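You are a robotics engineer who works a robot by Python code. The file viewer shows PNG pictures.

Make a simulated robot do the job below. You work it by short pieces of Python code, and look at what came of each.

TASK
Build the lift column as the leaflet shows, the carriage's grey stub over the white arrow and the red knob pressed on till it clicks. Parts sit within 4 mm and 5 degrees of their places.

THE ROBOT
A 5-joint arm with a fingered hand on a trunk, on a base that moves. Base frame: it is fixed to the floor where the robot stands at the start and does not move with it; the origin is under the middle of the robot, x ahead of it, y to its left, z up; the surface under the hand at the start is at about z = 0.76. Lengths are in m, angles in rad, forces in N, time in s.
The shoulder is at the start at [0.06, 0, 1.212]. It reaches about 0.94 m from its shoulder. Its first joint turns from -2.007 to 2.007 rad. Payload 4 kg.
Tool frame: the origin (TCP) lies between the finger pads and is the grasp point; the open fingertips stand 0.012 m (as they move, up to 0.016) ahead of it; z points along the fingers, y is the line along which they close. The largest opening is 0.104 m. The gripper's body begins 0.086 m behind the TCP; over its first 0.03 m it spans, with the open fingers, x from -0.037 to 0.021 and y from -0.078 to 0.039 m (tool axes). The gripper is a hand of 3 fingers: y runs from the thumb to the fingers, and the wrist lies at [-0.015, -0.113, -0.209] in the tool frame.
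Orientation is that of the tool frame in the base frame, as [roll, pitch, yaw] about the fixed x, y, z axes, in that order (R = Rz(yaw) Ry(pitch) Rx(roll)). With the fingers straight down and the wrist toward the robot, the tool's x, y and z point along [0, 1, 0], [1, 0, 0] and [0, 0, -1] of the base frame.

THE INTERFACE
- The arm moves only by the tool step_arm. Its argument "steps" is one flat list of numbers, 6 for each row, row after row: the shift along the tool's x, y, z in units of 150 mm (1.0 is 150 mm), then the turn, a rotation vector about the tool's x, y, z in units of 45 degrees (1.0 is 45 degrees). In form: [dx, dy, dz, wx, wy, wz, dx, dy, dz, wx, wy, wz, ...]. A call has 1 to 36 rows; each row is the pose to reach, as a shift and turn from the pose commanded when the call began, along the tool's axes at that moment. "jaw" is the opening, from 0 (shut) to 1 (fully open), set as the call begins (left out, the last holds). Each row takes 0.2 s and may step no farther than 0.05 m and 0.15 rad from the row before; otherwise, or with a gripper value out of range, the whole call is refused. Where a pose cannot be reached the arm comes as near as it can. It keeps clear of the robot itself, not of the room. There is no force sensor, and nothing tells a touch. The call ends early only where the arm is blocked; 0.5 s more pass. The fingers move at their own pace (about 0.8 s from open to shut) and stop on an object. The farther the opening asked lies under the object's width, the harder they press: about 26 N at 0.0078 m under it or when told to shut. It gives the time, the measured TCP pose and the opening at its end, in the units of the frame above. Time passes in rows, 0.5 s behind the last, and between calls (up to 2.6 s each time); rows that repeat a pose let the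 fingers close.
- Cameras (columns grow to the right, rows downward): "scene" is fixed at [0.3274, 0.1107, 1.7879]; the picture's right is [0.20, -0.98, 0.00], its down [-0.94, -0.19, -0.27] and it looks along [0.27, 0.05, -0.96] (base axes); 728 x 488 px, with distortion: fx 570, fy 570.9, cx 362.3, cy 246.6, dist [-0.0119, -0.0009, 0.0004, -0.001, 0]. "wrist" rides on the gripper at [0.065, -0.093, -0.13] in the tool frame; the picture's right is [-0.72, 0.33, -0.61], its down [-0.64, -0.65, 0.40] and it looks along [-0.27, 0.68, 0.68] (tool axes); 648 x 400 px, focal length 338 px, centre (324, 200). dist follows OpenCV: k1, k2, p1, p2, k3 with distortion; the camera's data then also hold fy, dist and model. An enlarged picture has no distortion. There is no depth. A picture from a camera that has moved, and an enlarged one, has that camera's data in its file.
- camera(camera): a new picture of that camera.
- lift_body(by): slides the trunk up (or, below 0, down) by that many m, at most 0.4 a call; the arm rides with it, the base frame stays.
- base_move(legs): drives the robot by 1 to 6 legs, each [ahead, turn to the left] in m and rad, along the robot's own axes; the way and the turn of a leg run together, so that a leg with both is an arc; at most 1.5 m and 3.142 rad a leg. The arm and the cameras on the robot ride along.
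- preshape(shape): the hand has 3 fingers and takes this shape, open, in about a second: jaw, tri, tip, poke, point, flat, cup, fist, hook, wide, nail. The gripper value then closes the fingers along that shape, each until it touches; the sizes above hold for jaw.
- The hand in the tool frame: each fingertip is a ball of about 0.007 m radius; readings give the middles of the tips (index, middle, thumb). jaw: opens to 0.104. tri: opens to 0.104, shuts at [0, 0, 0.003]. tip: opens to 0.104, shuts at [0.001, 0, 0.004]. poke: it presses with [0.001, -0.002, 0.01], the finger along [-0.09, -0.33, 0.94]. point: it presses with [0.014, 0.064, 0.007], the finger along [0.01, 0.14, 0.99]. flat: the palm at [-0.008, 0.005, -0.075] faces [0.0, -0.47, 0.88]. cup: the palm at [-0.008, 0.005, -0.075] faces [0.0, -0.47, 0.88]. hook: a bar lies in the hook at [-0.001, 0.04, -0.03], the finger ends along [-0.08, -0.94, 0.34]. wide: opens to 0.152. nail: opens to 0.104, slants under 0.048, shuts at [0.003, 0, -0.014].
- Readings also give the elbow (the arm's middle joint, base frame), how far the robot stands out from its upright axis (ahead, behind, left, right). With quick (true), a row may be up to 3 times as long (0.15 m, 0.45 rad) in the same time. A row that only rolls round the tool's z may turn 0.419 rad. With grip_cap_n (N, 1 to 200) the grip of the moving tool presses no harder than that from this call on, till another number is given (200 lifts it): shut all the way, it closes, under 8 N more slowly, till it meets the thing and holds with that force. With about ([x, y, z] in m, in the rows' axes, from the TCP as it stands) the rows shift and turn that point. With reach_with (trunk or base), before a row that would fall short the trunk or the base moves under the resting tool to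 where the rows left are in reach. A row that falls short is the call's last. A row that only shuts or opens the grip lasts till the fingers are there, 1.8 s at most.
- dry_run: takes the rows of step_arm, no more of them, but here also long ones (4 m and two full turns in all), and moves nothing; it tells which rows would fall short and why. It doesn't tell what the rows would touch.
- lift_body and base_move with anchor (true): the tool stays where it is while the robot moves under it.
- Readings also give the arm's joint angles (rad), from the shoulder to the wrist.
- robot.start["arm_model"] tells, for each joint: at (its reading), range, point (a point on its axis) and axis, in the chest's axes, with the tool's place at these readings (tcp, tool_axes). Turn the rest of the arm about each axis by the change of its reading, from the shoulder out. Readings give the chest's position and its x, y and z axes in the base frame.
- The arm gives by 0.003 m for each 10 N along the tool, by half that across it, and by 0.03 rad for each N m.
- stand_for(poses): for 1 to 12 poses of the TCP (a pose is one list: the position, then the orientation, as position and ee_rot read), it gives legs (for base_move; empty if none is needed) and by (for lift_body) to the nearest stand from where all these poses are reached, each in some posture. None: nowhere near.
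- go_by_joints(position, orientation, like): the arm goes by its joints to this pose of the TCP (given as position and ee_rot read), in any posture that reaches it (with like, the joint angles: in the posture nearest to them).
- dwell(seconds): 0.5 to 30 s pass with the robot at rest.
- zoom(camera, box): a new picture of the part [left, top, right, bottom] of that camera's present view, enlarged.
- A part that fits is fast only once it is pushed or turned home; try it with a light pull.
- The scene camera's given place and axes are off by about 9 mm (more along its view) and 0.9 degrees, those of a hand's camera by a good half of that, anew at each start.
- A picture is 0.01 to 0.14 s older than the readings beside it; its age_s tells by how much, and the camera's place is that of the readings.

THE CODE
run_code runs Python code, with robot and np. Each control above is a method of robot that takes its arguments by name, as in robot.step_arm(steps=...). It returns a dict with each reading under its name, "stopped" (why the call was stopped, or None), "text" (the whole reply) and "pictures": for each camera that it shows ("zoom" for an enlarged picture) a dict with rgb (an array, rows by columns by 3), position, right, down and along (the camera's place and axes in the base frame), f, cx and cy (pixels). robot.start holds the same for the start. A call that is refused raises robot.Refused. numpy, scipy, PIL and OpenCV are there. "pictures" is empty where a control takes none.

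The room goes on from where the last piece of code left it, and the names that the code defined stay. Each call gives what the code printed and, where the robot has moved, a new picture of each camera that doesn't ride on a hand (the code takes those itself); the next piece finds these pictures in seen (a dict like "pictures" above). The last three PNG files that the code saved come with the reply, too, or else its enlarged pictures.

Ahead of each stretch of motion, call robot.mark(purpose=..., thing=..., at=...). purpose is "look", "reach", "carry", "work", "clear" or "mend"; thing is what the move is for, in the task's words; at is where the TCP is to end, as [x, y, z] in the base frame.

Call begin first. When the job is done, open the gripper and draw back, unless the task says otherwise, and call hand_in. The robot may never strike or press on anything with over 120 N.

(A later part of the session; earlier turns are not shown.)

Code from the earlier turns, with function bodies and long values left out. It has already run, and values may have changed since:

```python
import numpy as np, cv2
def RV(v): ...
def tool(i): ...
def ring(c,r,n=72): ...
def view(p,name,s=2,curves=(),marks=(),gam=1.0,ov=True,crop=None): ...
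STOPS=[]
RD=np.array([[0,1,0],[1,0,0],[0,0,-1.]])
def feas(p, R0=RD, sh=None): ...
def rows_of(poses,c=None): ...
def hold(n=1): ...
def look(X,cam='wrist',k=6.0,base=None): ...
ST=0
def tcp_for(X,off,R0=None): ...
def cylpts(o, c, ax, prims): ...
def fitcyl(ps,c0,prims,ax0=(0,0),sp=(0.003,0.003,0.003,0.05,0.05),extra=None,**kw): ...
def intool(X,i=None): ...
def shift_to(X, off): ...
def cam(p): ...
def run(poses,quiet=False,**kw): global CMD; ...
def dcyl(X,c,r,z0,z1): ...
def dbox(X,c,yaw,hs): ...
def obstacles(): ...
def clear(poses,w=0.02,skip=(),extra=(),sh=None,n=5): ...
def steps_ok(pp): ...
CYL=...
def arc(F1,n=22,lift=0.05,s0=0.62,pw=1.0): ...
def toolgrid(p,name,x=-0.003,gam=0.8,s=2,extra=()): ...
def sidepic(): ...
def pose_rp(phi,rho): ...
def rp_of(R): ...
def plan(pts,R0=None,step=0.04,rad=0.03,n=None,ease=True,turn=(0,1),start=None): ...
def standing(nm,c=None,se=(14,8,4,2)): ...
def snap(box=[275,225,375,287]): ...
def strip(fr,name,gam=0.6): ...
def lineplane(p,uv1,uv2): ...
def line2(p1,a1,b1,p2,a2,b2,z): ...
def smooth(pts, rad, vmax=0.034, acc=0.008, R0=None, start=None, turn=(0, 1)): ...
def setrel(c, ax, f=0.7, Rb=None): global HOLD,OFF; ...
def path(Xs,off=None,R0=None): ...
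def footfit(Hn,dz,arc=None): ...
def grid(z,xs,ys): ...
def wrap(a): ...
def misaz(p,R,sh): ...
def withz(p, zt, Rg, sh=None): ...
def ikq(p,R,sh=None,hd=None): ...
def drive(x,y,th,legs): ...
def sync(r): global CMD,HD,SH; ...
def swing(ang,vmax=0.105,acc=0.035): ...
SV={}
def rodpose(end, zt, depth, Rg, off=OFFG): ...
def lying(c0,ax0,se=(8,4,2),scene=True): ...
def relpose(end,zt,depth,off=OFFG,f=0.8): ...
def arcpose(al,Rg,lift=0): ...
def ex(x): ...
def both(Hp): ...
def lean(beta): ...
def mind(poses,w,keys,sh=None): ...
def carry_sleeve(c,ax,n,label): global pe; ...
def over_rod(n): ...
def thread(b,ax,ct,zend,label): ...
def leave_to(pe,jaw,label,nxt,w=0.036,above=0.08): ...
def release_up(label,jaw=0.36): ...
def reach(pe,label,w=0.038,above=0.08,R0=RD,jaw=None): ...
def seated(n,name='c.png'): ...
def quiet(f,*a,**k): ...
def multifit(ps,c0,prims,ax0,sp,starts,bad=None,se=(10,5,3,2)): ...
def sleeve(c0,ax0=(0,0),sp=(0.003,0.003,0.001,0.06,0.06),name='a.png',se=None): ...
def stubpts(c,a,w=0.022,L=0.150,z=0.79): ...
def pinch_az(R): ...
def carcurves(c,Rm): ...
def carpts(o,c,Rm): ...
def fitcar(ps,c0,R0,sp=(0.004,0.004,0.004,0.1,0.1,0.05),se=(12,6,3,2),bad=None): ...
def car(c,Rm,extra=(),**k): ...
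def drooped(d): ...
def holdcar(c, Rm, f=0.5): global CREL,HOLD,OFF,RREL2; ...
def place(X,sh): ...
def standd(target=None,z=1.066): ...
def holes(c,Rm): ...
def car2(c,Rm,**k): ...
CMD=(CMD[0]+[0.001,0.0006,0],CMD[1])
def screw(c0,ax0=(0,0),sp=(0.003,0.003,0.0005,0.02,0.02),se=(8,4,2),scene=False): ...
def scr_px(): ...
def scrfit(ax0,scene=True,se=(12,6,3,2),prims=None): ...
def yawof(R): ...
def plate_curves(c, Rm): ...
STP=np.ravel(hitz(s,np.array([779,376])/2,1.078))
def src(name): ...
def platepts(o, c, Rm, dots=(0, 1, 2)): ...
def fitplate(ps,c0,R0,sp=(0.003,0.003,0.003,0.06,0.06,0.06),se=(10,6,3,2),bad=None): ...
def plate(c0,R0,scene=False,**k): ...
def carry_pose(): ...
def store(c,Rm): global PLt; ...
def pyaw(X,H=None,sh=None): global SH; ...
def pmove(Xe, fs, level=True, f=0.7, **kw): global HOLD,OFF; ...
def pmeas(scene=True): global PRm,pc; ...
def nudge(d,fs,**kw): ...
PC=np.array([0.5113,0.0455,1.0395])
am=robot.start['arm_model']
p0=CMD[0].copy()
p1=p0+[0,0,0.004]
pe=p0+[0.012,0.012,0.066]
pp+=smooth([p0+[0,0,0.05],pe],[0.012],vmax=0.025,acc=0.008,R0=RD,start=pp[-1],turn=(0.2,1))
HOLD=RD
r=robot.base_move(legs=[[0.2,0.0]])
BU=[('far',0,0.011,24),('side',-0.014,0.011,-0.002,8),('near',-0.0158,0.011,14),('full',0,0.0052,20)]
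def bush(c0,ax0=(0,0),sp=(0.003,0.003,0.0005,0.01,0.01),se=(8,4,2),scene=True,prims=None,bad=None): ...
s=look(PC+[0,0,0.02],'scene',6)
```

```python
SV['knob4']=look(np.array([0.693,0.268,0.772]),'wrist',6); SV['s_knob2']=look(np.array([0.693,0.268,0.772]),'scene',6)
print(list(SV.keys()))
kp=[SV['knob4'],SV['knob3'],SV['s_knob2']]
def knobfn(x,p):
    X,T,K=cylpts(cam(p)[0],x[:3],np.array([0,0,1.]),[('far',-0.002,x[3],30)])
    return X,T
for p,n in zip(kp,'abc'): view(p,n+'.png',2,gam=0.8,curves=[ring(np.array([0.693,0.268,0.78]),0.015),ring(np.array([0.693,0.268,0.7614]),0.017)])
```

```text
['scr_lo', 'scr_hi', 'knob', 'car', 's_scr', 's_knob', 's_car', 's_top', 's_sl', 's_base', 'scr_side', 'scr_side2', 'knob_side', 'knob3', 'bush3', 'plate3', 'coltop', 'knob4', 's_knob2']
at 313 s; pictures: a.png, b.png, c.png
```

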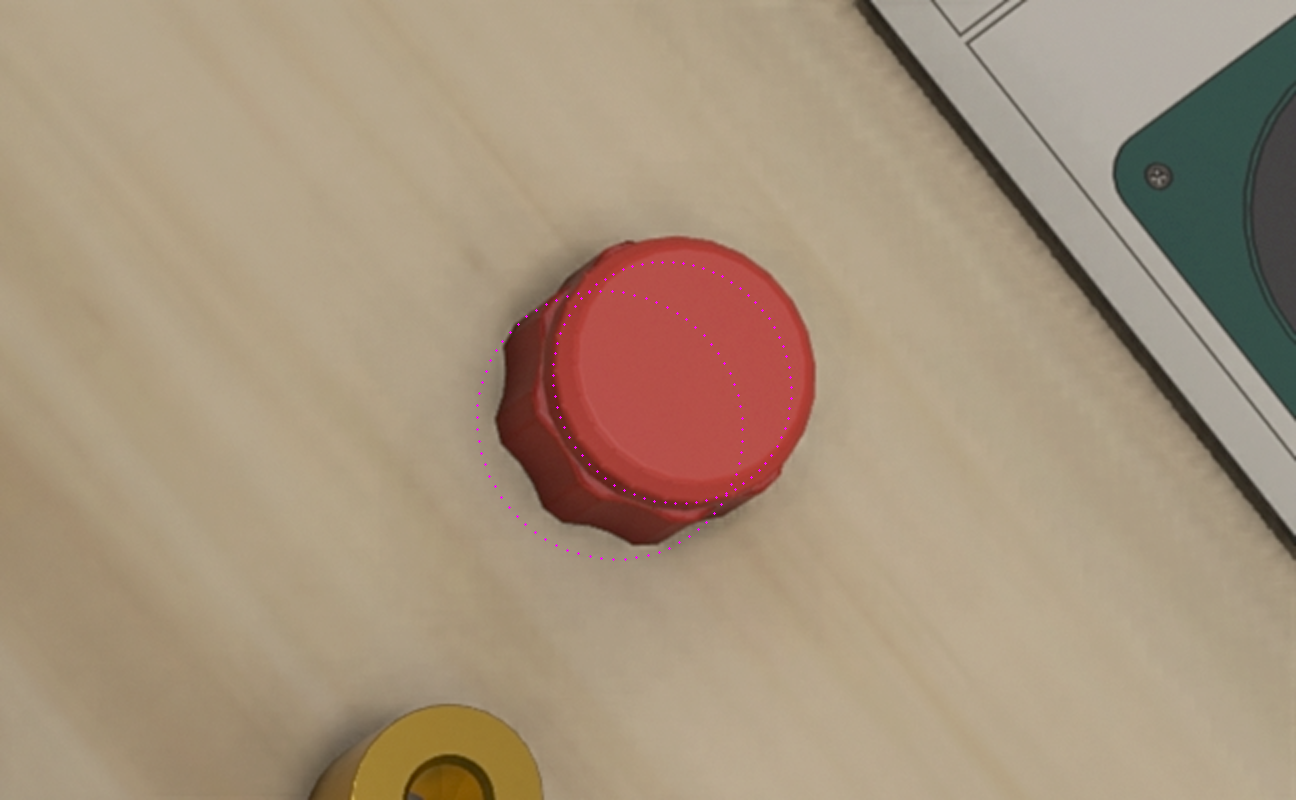

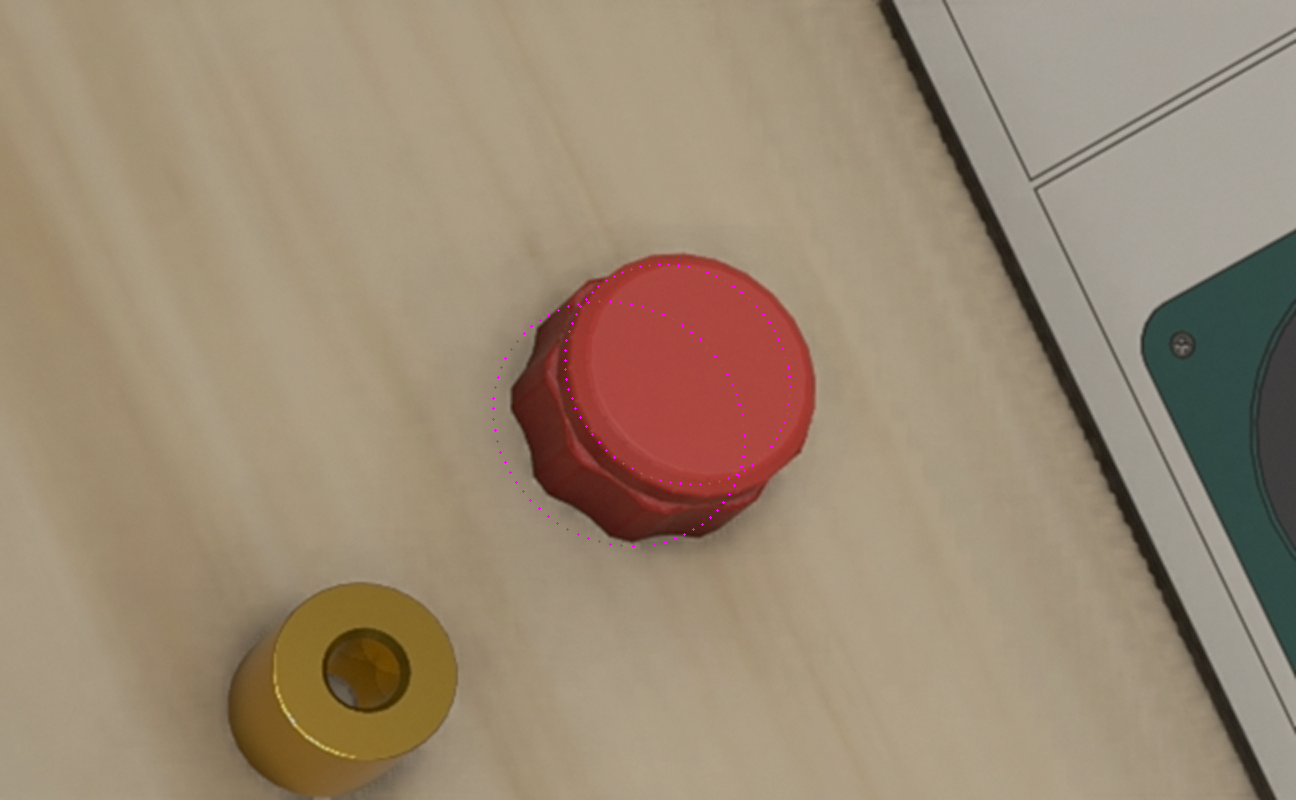

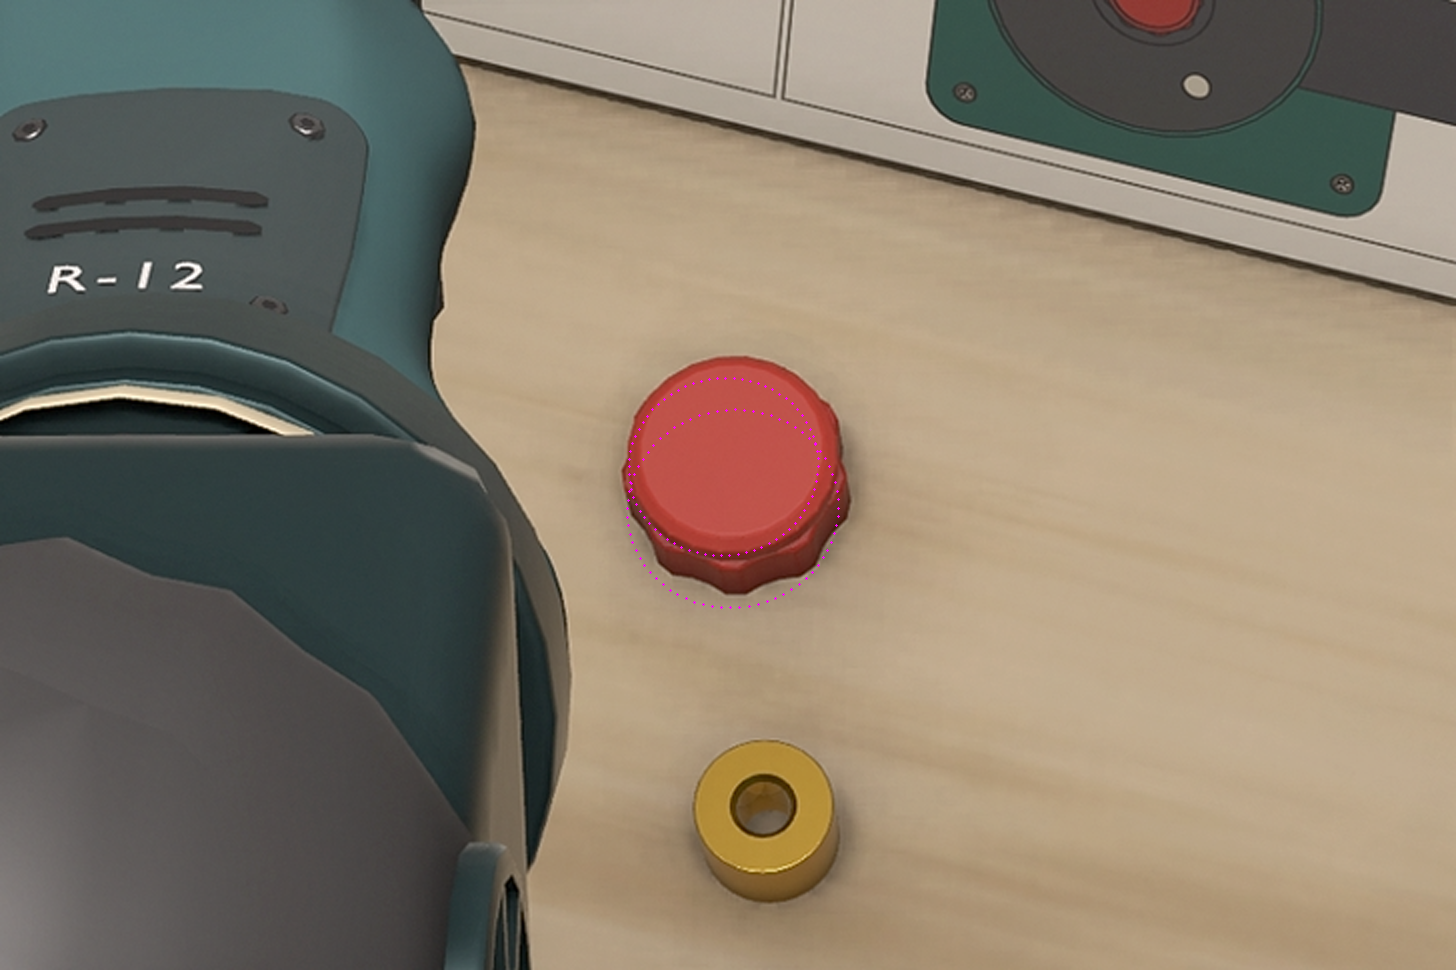

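```python
CYL['knob']=([0.6955,0.2675],0.018,0.76,0.781)
bc=np.array([0.6398,0.2513,0.7773])
GB=np.array([-0.002,0.0,-0.001])
pg=tcp_for(bc,GB,RD); print(pg)
pe=pg+[0,0,0.026]
pp=smooth([pe+[-0.004,0,0.08],pe],[0.05],vmax=0.045,acc=0.012,R0=RD,turn=(0,0.5))
print(len(pp),steps_ok(pp)); clear(pp+[(pg,feas(pg,RD))],0.033,n=8)
assert robot.dry_run(steps=rows_of(pp+[(pg,feas(pg,RD))]))['text'].startswith('every row')
r=run(pp,jaw=0.32,grip_cap_n=12)
bc,bax,ps=bush(bc,scene=False,sp=(0.003,0.003,0.0003,0.003,0.003))
SV['knob5']=look(np.array([0.6955,0.2675,0.775]),'wrist',5); view(SV['knob5'],'b.png',2,gam=0.7)
```

```text
[0.6395 0.2533 0.7763]
11 (np.float64(0.04364609007458315), np.float64(0.007608050530753152))
clear [(('fing', 'table'), 3, 11), (('thumb', 'table'), 4, 11), (('thumb', 'bush'), 5, 11), (('fing', 'knob'), 5, 11), (('fing', 'bush'), 6, 11), (('thumb', 'knob'), 55, 11), (('fore', 'plate'), 61, 11), (('palm', 'bush'), 65, 11)]
st 162 t 315.7 pos [0.6396 0.2524 0.8021] err mm [ 0.  -0.8 -0.2] rot mrad [-0.2  0.6 -1.9] w 0.0334 stopped None
fit: n 64 inl 51 rms px 0.47 sd [0.0778 0.0405 0.1193 1.9159 1.8077]
bush top [640.7 251.5 776.2] tilt [-0.   -0.01] tool [-1.1  1.  25.9]
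at 316 s; pictures: scene, a.png, b.png
```

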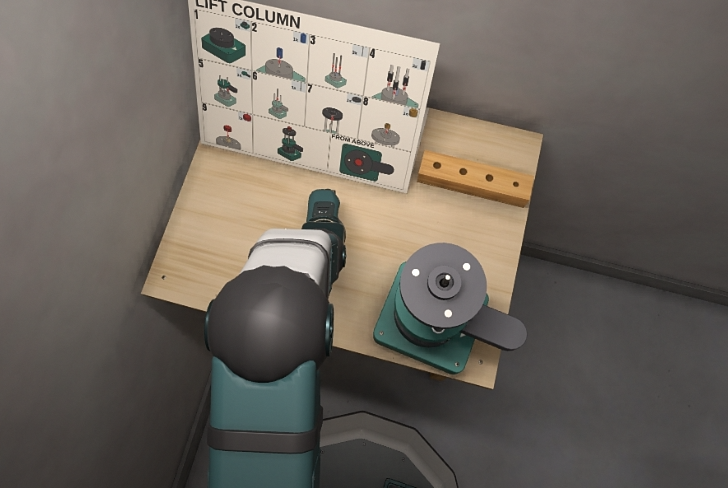

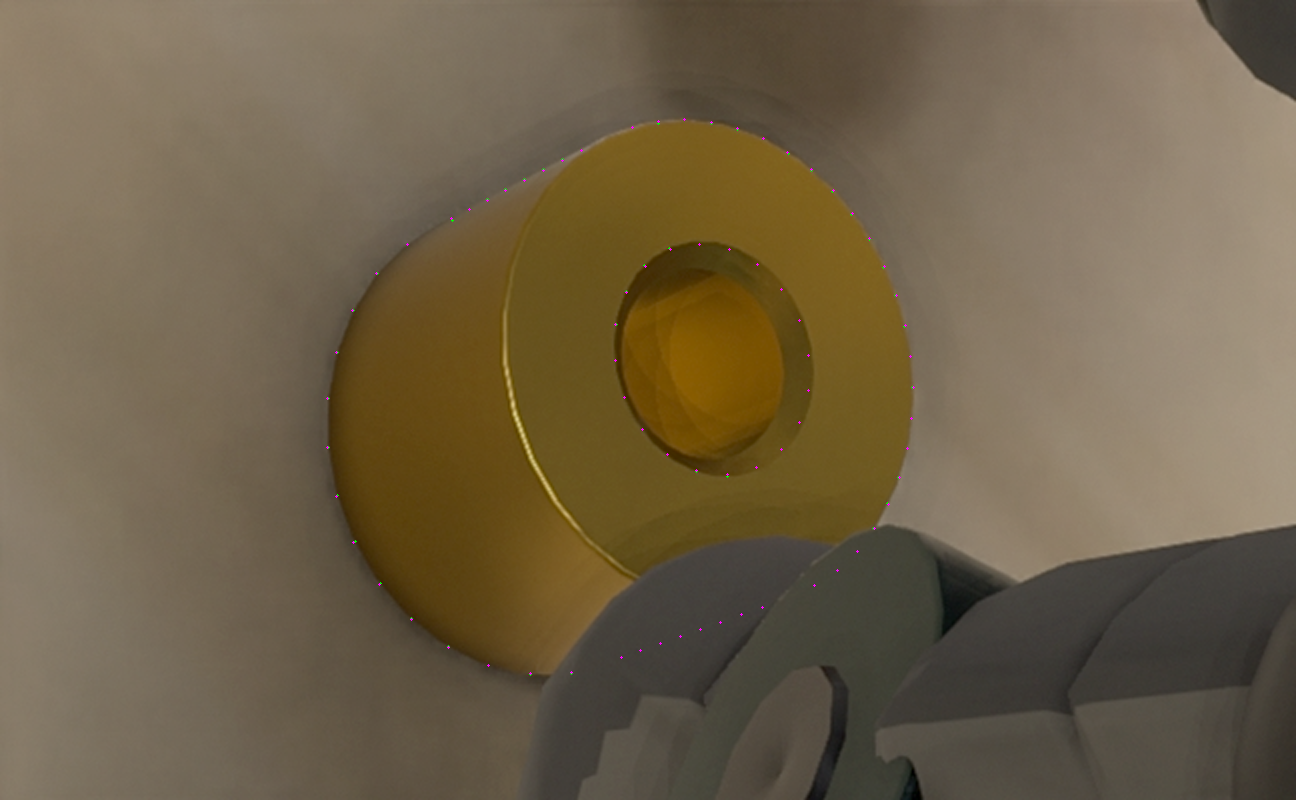

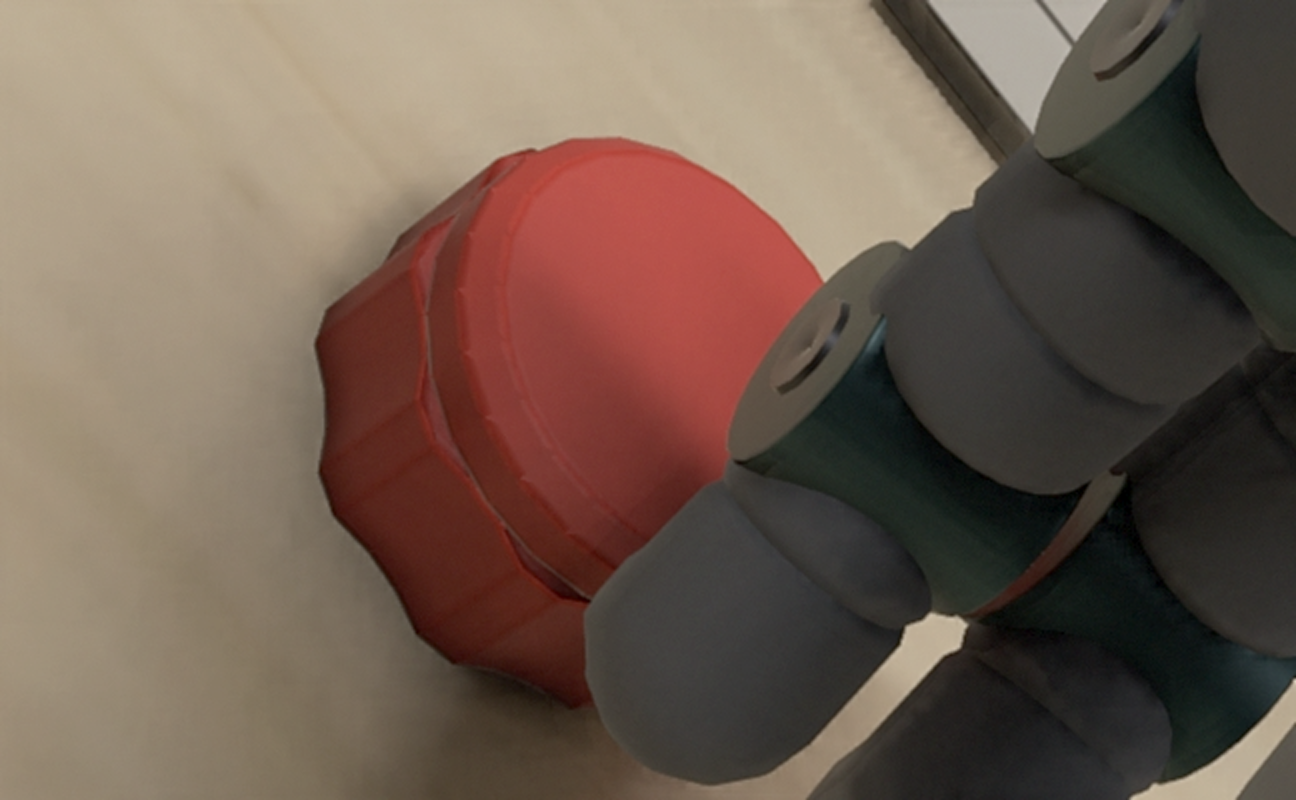

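```python
bc=np.array([0.6403,0.2516,0.7768])
GB=np.array([-0.002,0.0,-0.0015])
pe=shift_to(bc,GB); print(pe)
pp=smooth([pe],[],vmax=0.014,acc=0.006)
assert robot.dry_run(steps=rows_of(pp))['text'].startswith('every row')
r=run(pp); print(intool(bc)*1e3)
assert np.abs(intool(bc)-GB).max()<0.0016
r=run(hold(3),jaw=0); print(np.array(r['fingertips'])*1e3,r['width'])
bc,bax,ps=bush(bc,scene=False,sp=(0.003,0.003,0.0005,0.05,0.05),se=(14,8,4,2))
```

```text
[0.64   0.2544 0.7755]
st 163 t 316.8 pos [0.6402 0.2546 0.7755] err mm [0.2 0.2 0. ] rot mrad [ 1.4  2.2 -2.8] w 0.0334 stopped None
[-2.9592 -0.2782 -1.2939]
st 164 t 318.3 pos [0.6404 0.2547 0.7754] err mm [ 0.4  0.2 -0.1] rot mrad [ 1.5  1.  -2.9] w 0.0129 stopped None
[[  6.6  13.2   4.5]
 [-11.7  13.6   3.8]
 [  0.1 -15.3   2.9]] 0.0129
fit: n 51 inl 36 rms px 0.45 sd [0.1065 0.0556 0.1384 3.1414 2.5456]
bush top [642.3 250.8 776.3] tilt [1.84 0.31] tool [-4.1  1.4 -0.9]
at 318 s; pictures: scene, a.png
```

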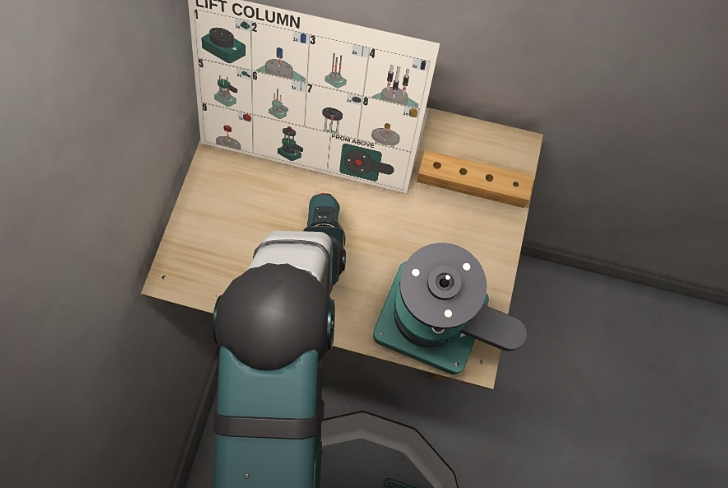

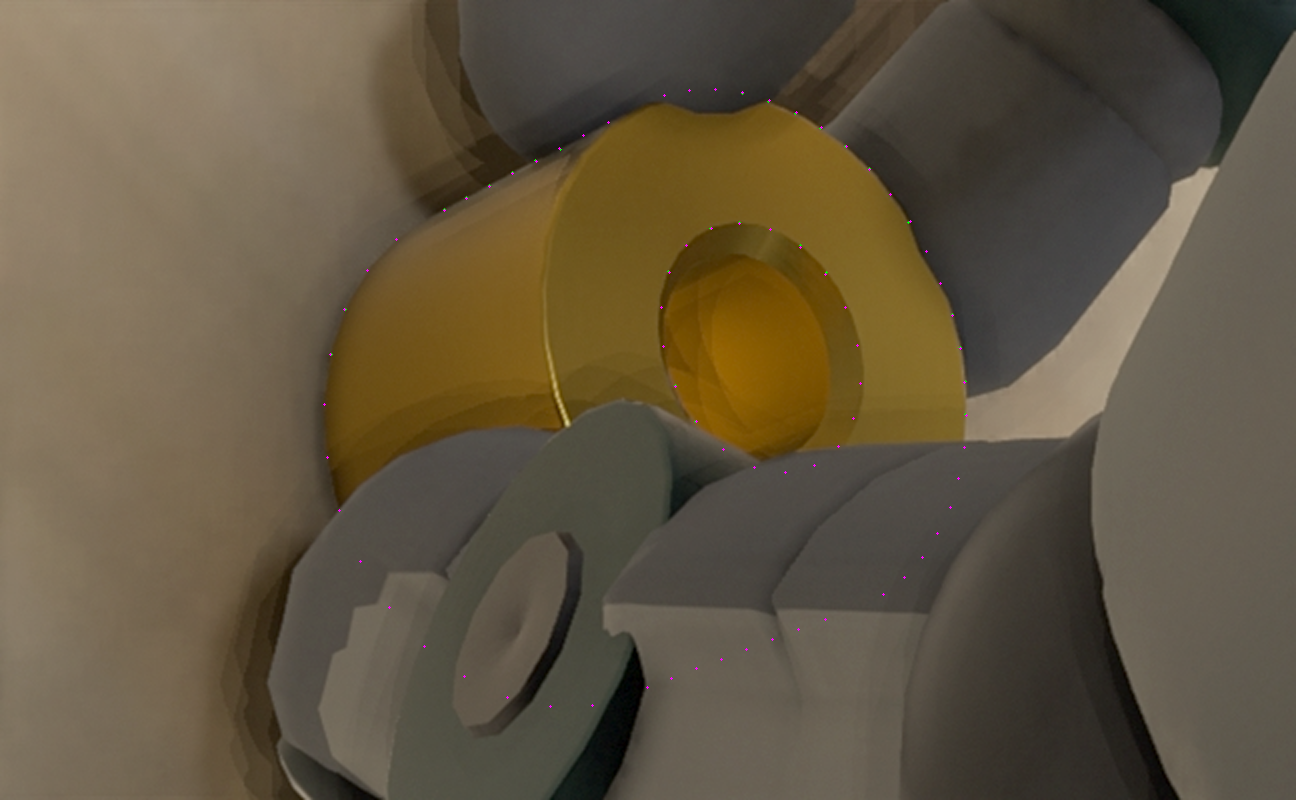

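```python
BU2=[('far',0,0.011,24),('side',-0.014,0.011,-0.002,8),('near',-0.0158,0.011,14),('full',0,0.00525,24)]
SV['b_grip']=ps[0]
OFF=np.array([-0.0034,0.0006,-0.0015])+np.array([0,0,0.016]); HOLD=RD
ST_=np.array([0.5113,0.0448,1.078])
pe=tcp_for(ST_+[0,0,0.006],OFF)
p0=CMD[0].copy()
pp=smooth([p0+[0,0,0.06],np.array([0.56,0.16,1.105]),pe+[0.004,0.01,0.012],pe],[0.04,0.06,0.008],vmax=0.045,acc=0.01)
print(len(pp),steps_ok(pp)); clear(pp,0.022,skip=('bush','table'),extra=[('part',np.array([-0.003,0,0.007]),0.0135)],n=8)
assert robot.dry_run(steps=rows_of(pp))['text'].startswith('every row')
print(np.round([p*1e3 for p,_ in pp]))
```

```text
15 (np.float64(0.04380276184044492), np.float64(0.07748508812925654))
clear [(('part', 'screw'), 0, 14), (('fing', 'knob'), 11, 0), (('fing', 'screw'), 13, 14), (('thumb', 'screw'), 15, 14), (('part', 'hub'), 25, 14), (('part', 'knob'), 26, 0), (('fing', 'hub'), 34, 14), (('thumb', 'hub'), 35, 14)]
[[ 640.  254.  782.]
 [ 640.  254.  799.]
 [ 638.  253.  825.]
 [ 632.  246.  860.]
 [ 621.  232.  900.]
 [ 609.  218.  940.]
 [ 597.  204.  979.]
 [ 585.  190. 1019.]
 [ 574.  176. 1059.]
 [ 559.  152. 1092.]
 [ 541.  116. 1107.]
 [ 527.   85. 1109.]
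 [ 517.   62. 1110.]
 [ 513.   51. 1102.]
 [ 512.   48. 1098.]]
at 318 s; pictures: scene
```

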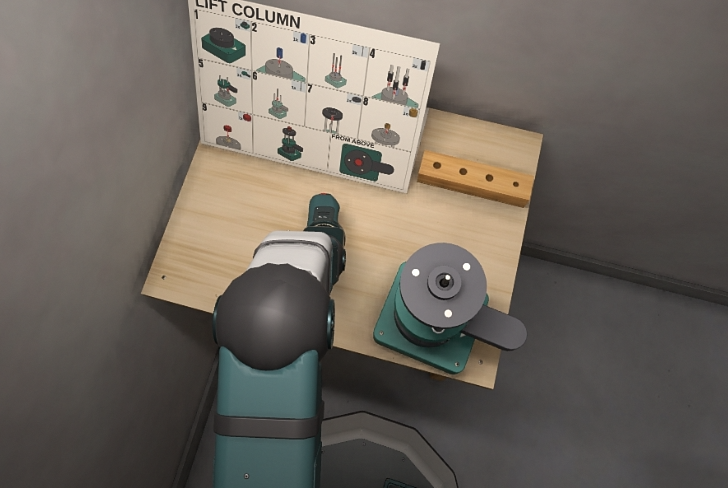

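```python
robot.mark(purpose='carry',thing='brass bushing',at=[float(x) for x in pe+[0,0,-0.034]])
r=run(pp); print(np.array(r['fingertips'])*1e3,r['width'])
o,R=tool(ST); btop=o+R@np.array([-0.0034,0.0006,-0.0015])
bc,bax,ps=bush(btop,scene=False,sp=(0.003,0.003,0.0002,0.05,0.05),se=(14,8,4,2),prims=BU2)
w=look(ST_+[0,0,-0.005],'wrist',4); view(w,'b.png',2,gam=0.6,curves=[ring(ST_,0.003),ring(PC+[0,0,0.0135],0.022),ring(PC+[0,0,0.0135],0.0125),ring(bc-bax*0.016,0.011)])
s=look(ST_,'scene',6); view(s,'c.png',2,gam=0.7,curves=[ring(bc,0.011)])
```

```text
st 165 t 321.8 pos [0.5119 0.0486 1.0982] err mm [ 0.3  0.3 -0.3] rot mrad [0.9 3.2 1.4] w 0.0117 stopped None
[[  6.1  12.2   4.2]
 [-11.7  13.6   3.8]
 [  0.1 -15.3   2.9]] 0.0117
fit: n 52 inl 39 rms px 0.46 sd [0.0682 0.0777 0.1086 3.271  2.8122]
bush top [ 511.8   44.4 1099.7] tilt [ 2.58 -0.7 ] tool [-4.1  1.  -1.5]
at 322 s; pictures: scene, a.png, b.png, c.png
```

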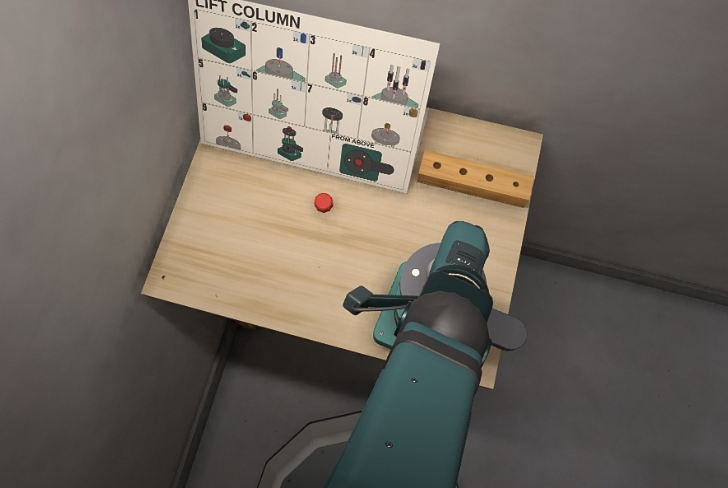

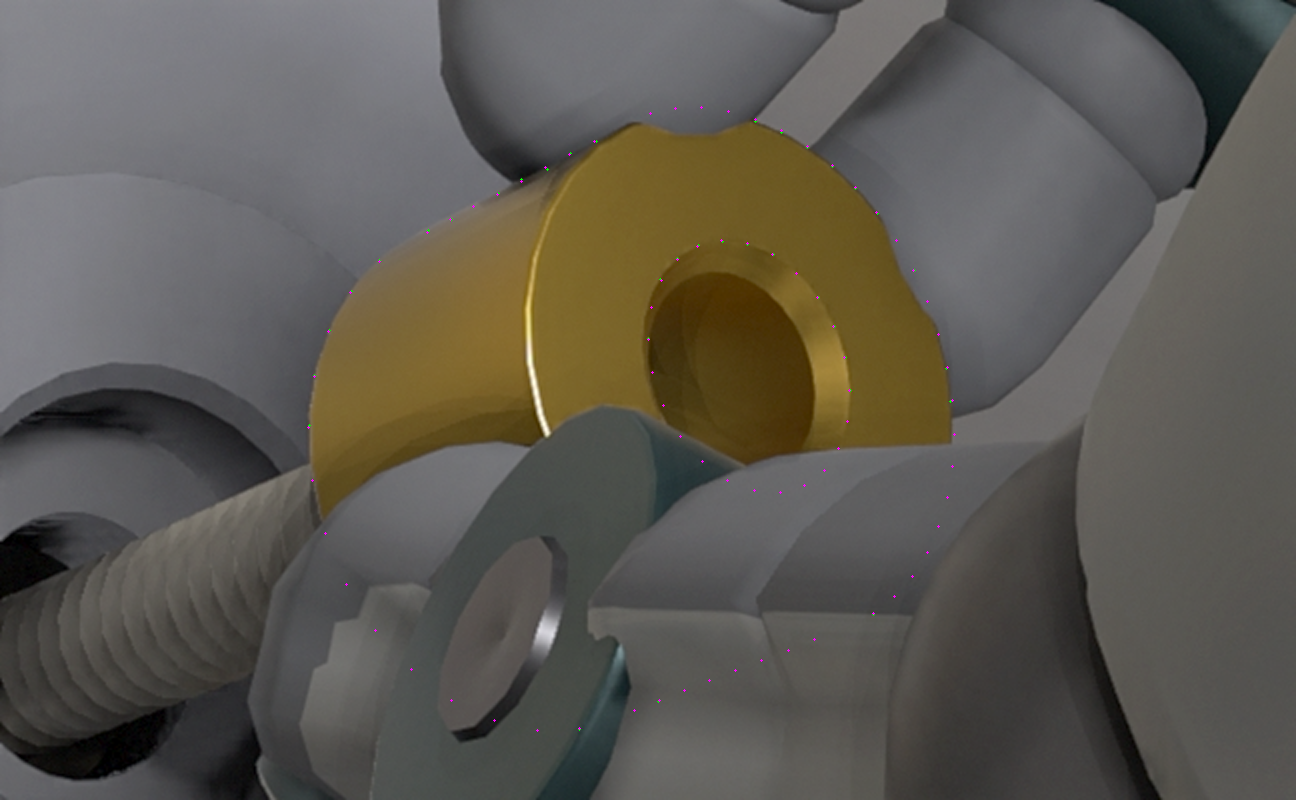

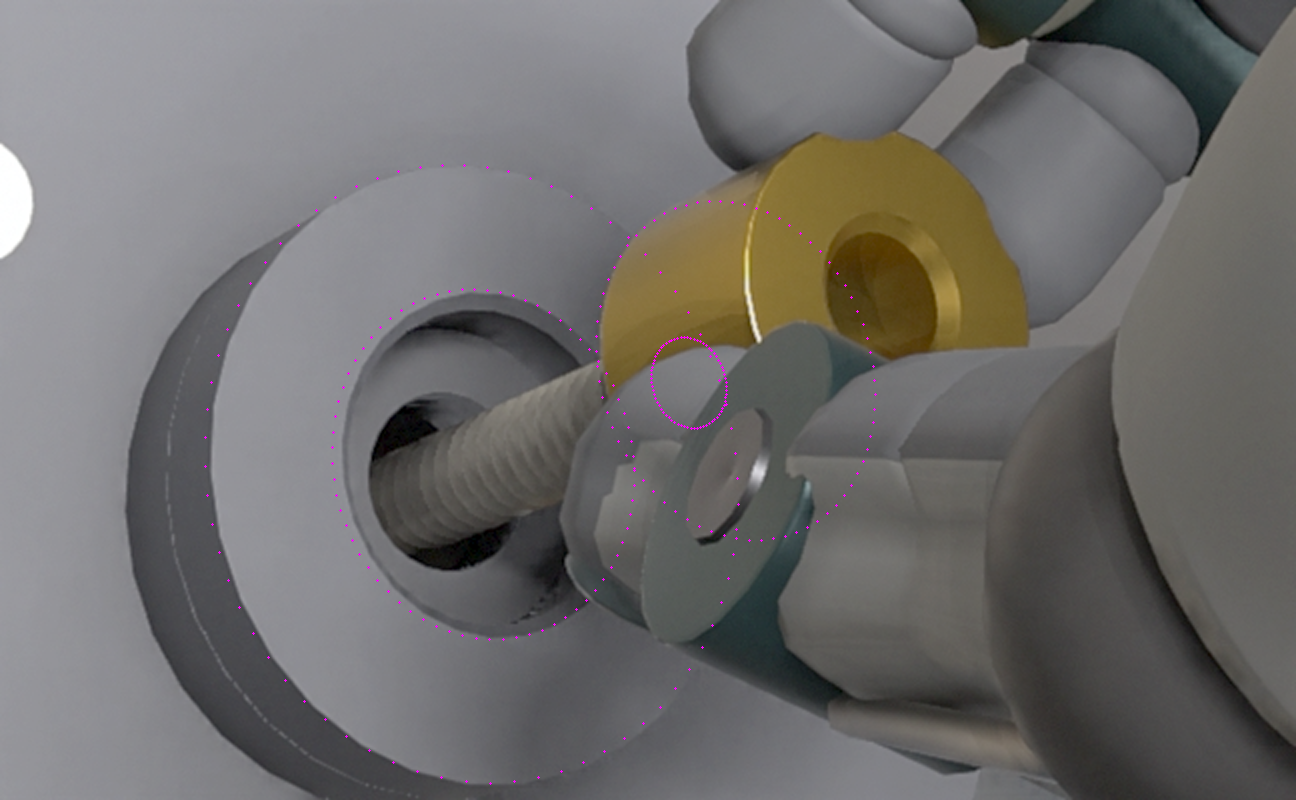

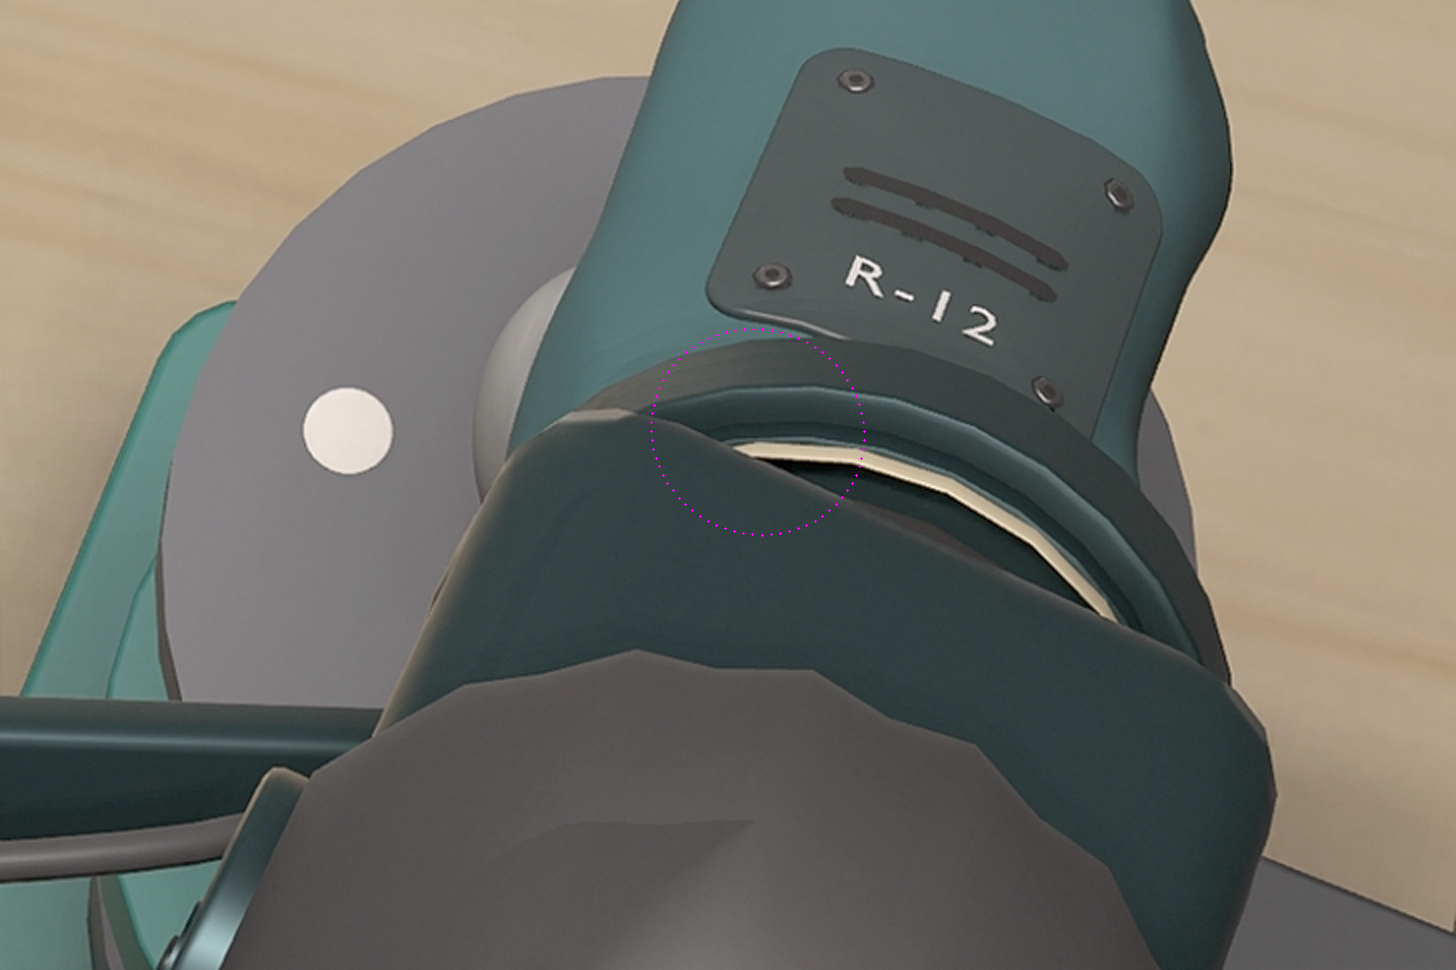

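```python
def hubfit():
    w=look(PC+[0,0,0.018],'wrist',4)
    hc,_,cv=fitcyl([w],PC+[0,0,0.0135],[('full',0,0.022,60),('full',0,0.0122,40)],sp=(0.003,0.003,0.0002,0.001,0.001),searches=(8,4,2))
    sc,_,cv2_=fitcyl([w],hc+[0,0,0.025],[('side',-0.026,0.00393,-0.008,24)],sp=(0.0006,0.0006,0.0001,0.001,0.001),searches=(8,4,2))
    view(w,'b.png',2,gam=0.6,curves=[cv[0],cv2_[0]])
    print('hub',np.round(hc*1e3,1),'screw',np.round(sc*1e3,1)); return hc,sc
hc,sc=hubfit()
print('bottom',(bc-bax*0.016)*1e3)
```

```text
fit: n 81 inl 73 rms px 0.38 sd [0.0376 0.0485 0.1055 0.945  0.9452]
fit: n 41 inl 33 rms px 0.32 sd [0.2255 0.2782 0.1    0.9652 0.9788]
hub [ 511.3   45.1 1053.2] screw [ 510.7   45.3 1078.2]
bottom [ 511.0669   44.6017 1083.7435]
at 322 s; pictures: b.png
```

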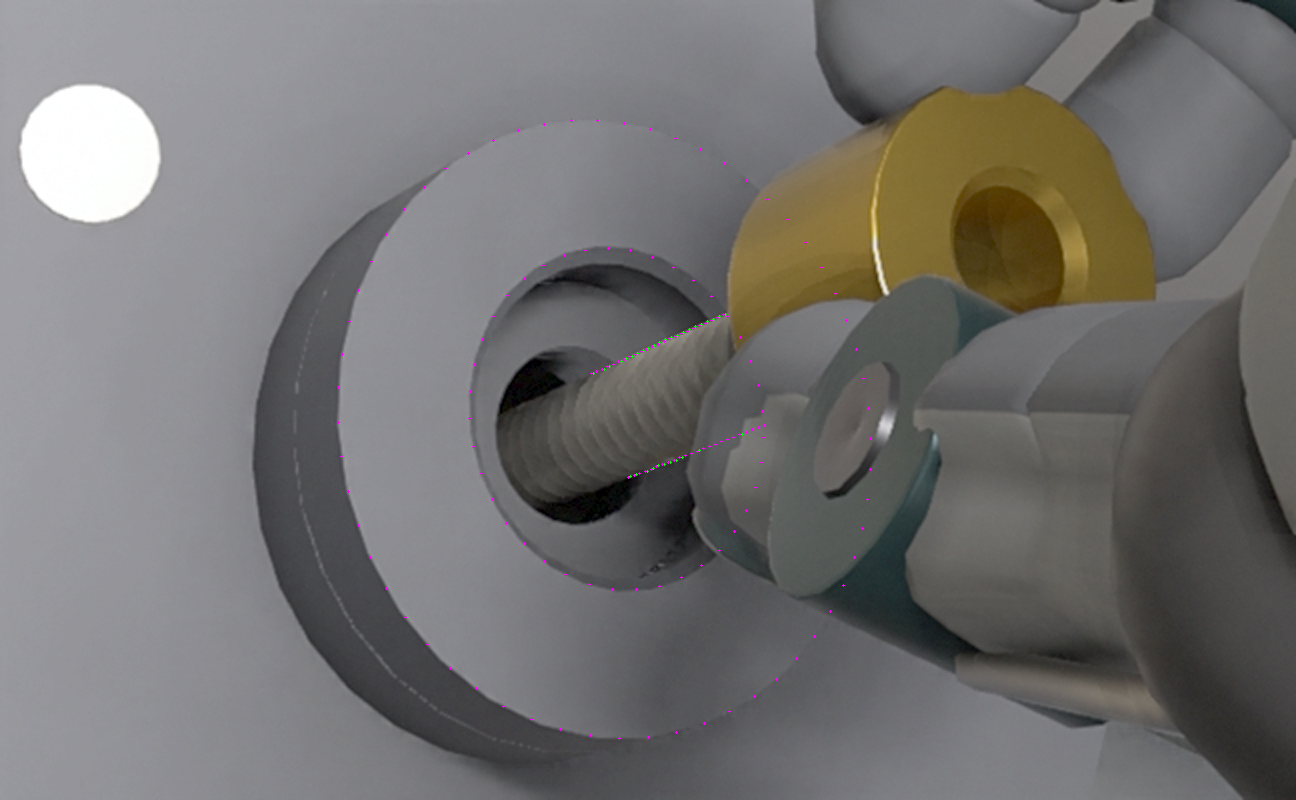

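```python
def tmove(Xe,fs,**kw):
    # straight move of the held point OFF to Xe, taking up HOLD and the side shift early
    st=CMD[0]+CMD[1]@OFF; a=rp_of(CMD[1]); b=rp_of(HOLD); pp=[]
    for u in fs:
        g=min(1,u*3.3); R0=pose_rp(*(a+(b-a)*g)); X=st+(Xe-st)*np.array([g,g,u]); p=tcp_for(X,OFF,R0); pp.append((p,feas(p,R0)))
    assert steps_ok(pp)[1]<0.14 and robot.dry_run(steps=rows_of(pp))['text'].startswith('every row')
    r=run(pp,**kw); print(np.array(r['fingertips'])*1e3,r['width']); return r
ax=np.array([0.75*bax[0],0.9*bax[1],1.]); ax/=np.linalg.norm(ax)
setrel(bc-bax*0.016,ax,f=0.7)
r=tmove(np.array([0.5112,0.0449,1.070]),(0.15,0.32,0.52,0.76,1.0))
def btool():
    o,R=tool(ST); return o+R@np.array([-0.0041,0.001,-0.0015]),R@np.array([-0.018,0.04,-1])
b0,a0=btool(); bc,bax,ps=bush(b0,ax0=a0[:2],scene=False,sp=(0.001,0.001,0.001,0.05,0.05),se=(14,8,4,2),prims=BU2)
w=look(PC+[0,0,0.025],'wrist',4); view(w,'b.png',2,gam=0.6)
```

```text
OFF [-3.7765  0.3877 14.6773] up [-0.0015  0.0345 -0.9994]
st 166 t 323.0 pos [0.5118 0.0483 1.0841] err mm [ 0.5 -0.5 -0.5] rot mrad [ 1.4  3.3 -1.3] w 0.0116 stopped None
[[  6.1  12.2   4.2]
 [-11.7  13.6   3.8]
 [  0.1 -15.3   2.9]] 0.0116
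fit: n 50 inl 35 rms px 0.43 sd [0.0801 0.0862 0.1173 4.1046 3.369 ]
bush top [ 511.9   43.7 1085.3] tilt [ 1.15 -1.91] tool [-4.5  1.3 -1.1]
at 323 s; pictures: scene, a.png, b.png
```

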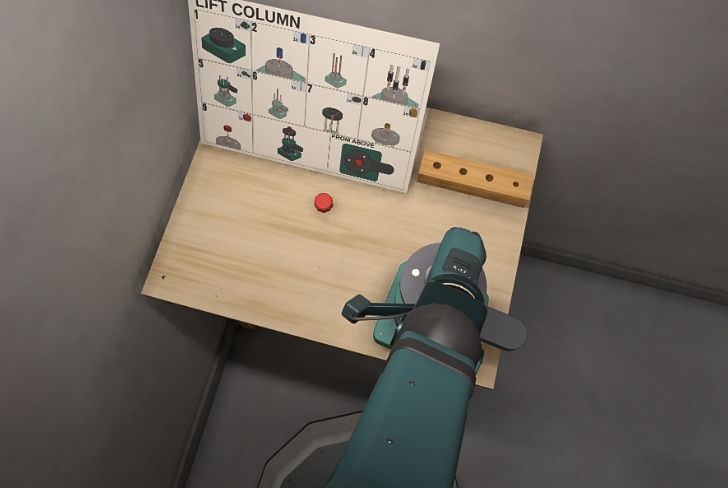

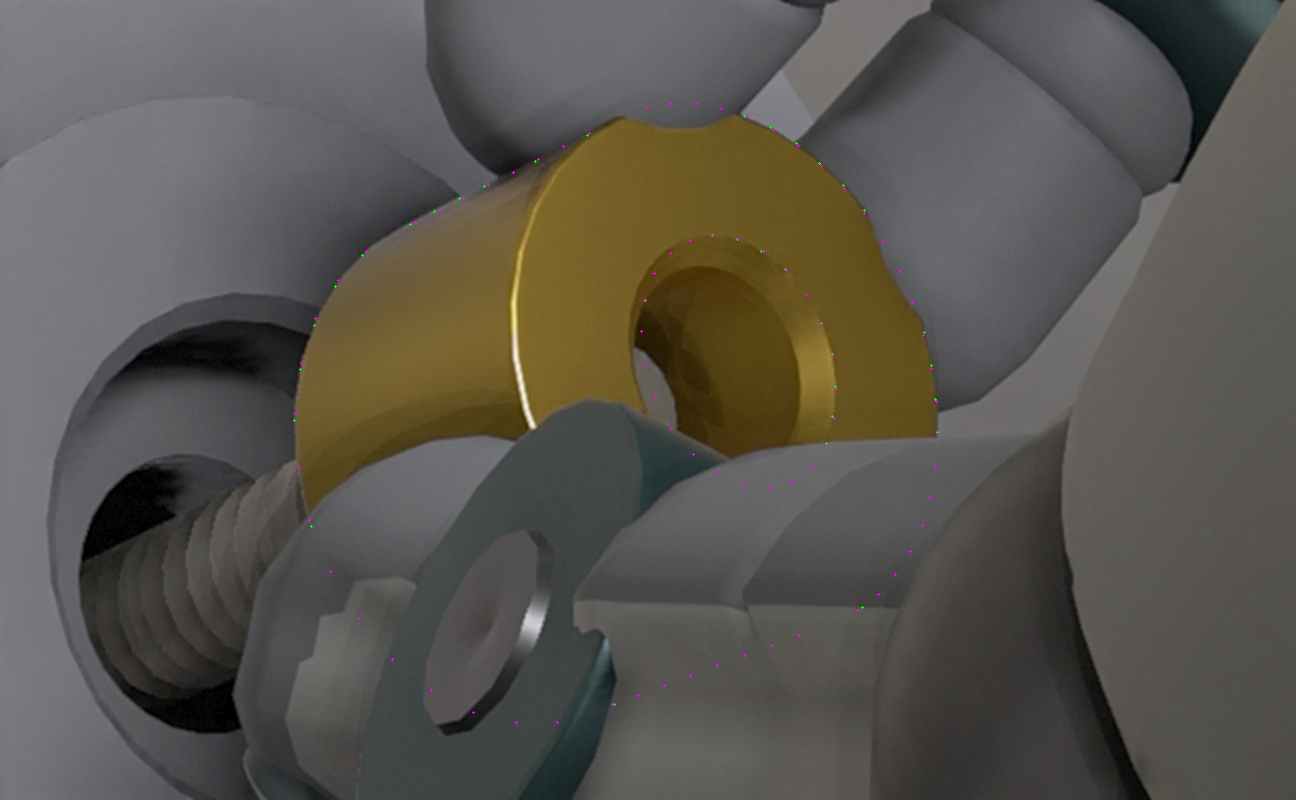

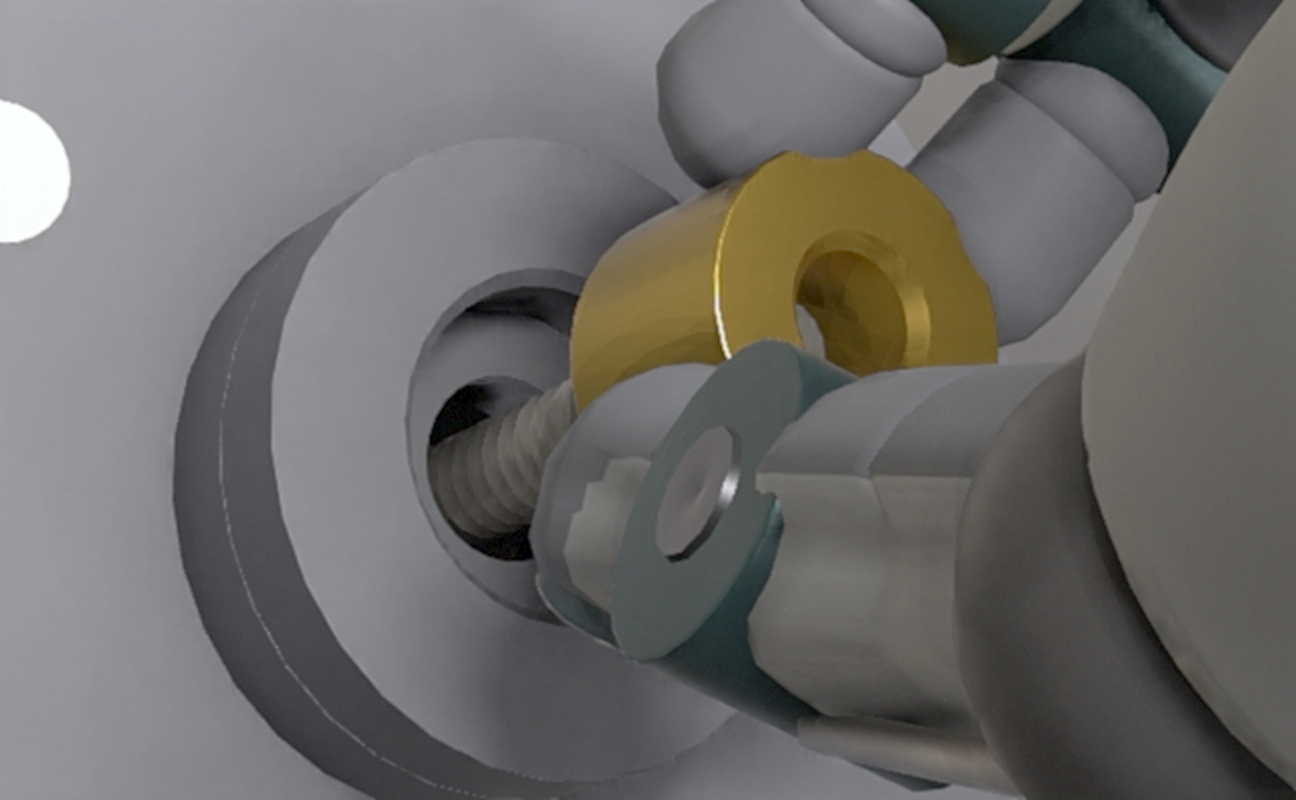

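```python
r=nudge([-0.0003,0.0006,-0.0212],(0.15,0.4,0.65,0.83,0.94,1.0))
b0,a0=btool(); bc,bax,ps=bush(b0,ax0=a0[:2],scene=False,sp=(0.001,0.001,0.001,0.05,0.05),se=(14,8,4,2),prims=[BU2[0],BU2[3],('side',-0.009,0.011,-0.002,8)])
w=look(PC+[0,0,0.015],'wrist',4); view(w,'b.png',2,gam=0.6)
```

```text
st 167 t 324.5 pos [0.5113 0.0485 1.0648] err mm [ 0.3 -0.9  1.4] rot mrad [ 1.7  2.4 -3.5] w 0.0116 stopped None
[[  6.1  12.2   4.2]
 [-11.7  13.6   3.8]
 [ -0.5 -14.    3.3]] 0.0116
fit: n 36 inl 25 rms px 0.43 sd [0.1453 0.1683 0.2395 4.6626 3.3076]
bush top [ 511.5   44.  1065.6] tilt [-0.83  0.58] tool [-4.4  1.4 -0.7]
at 325 s; pictures: scene, a.png, b.png
```

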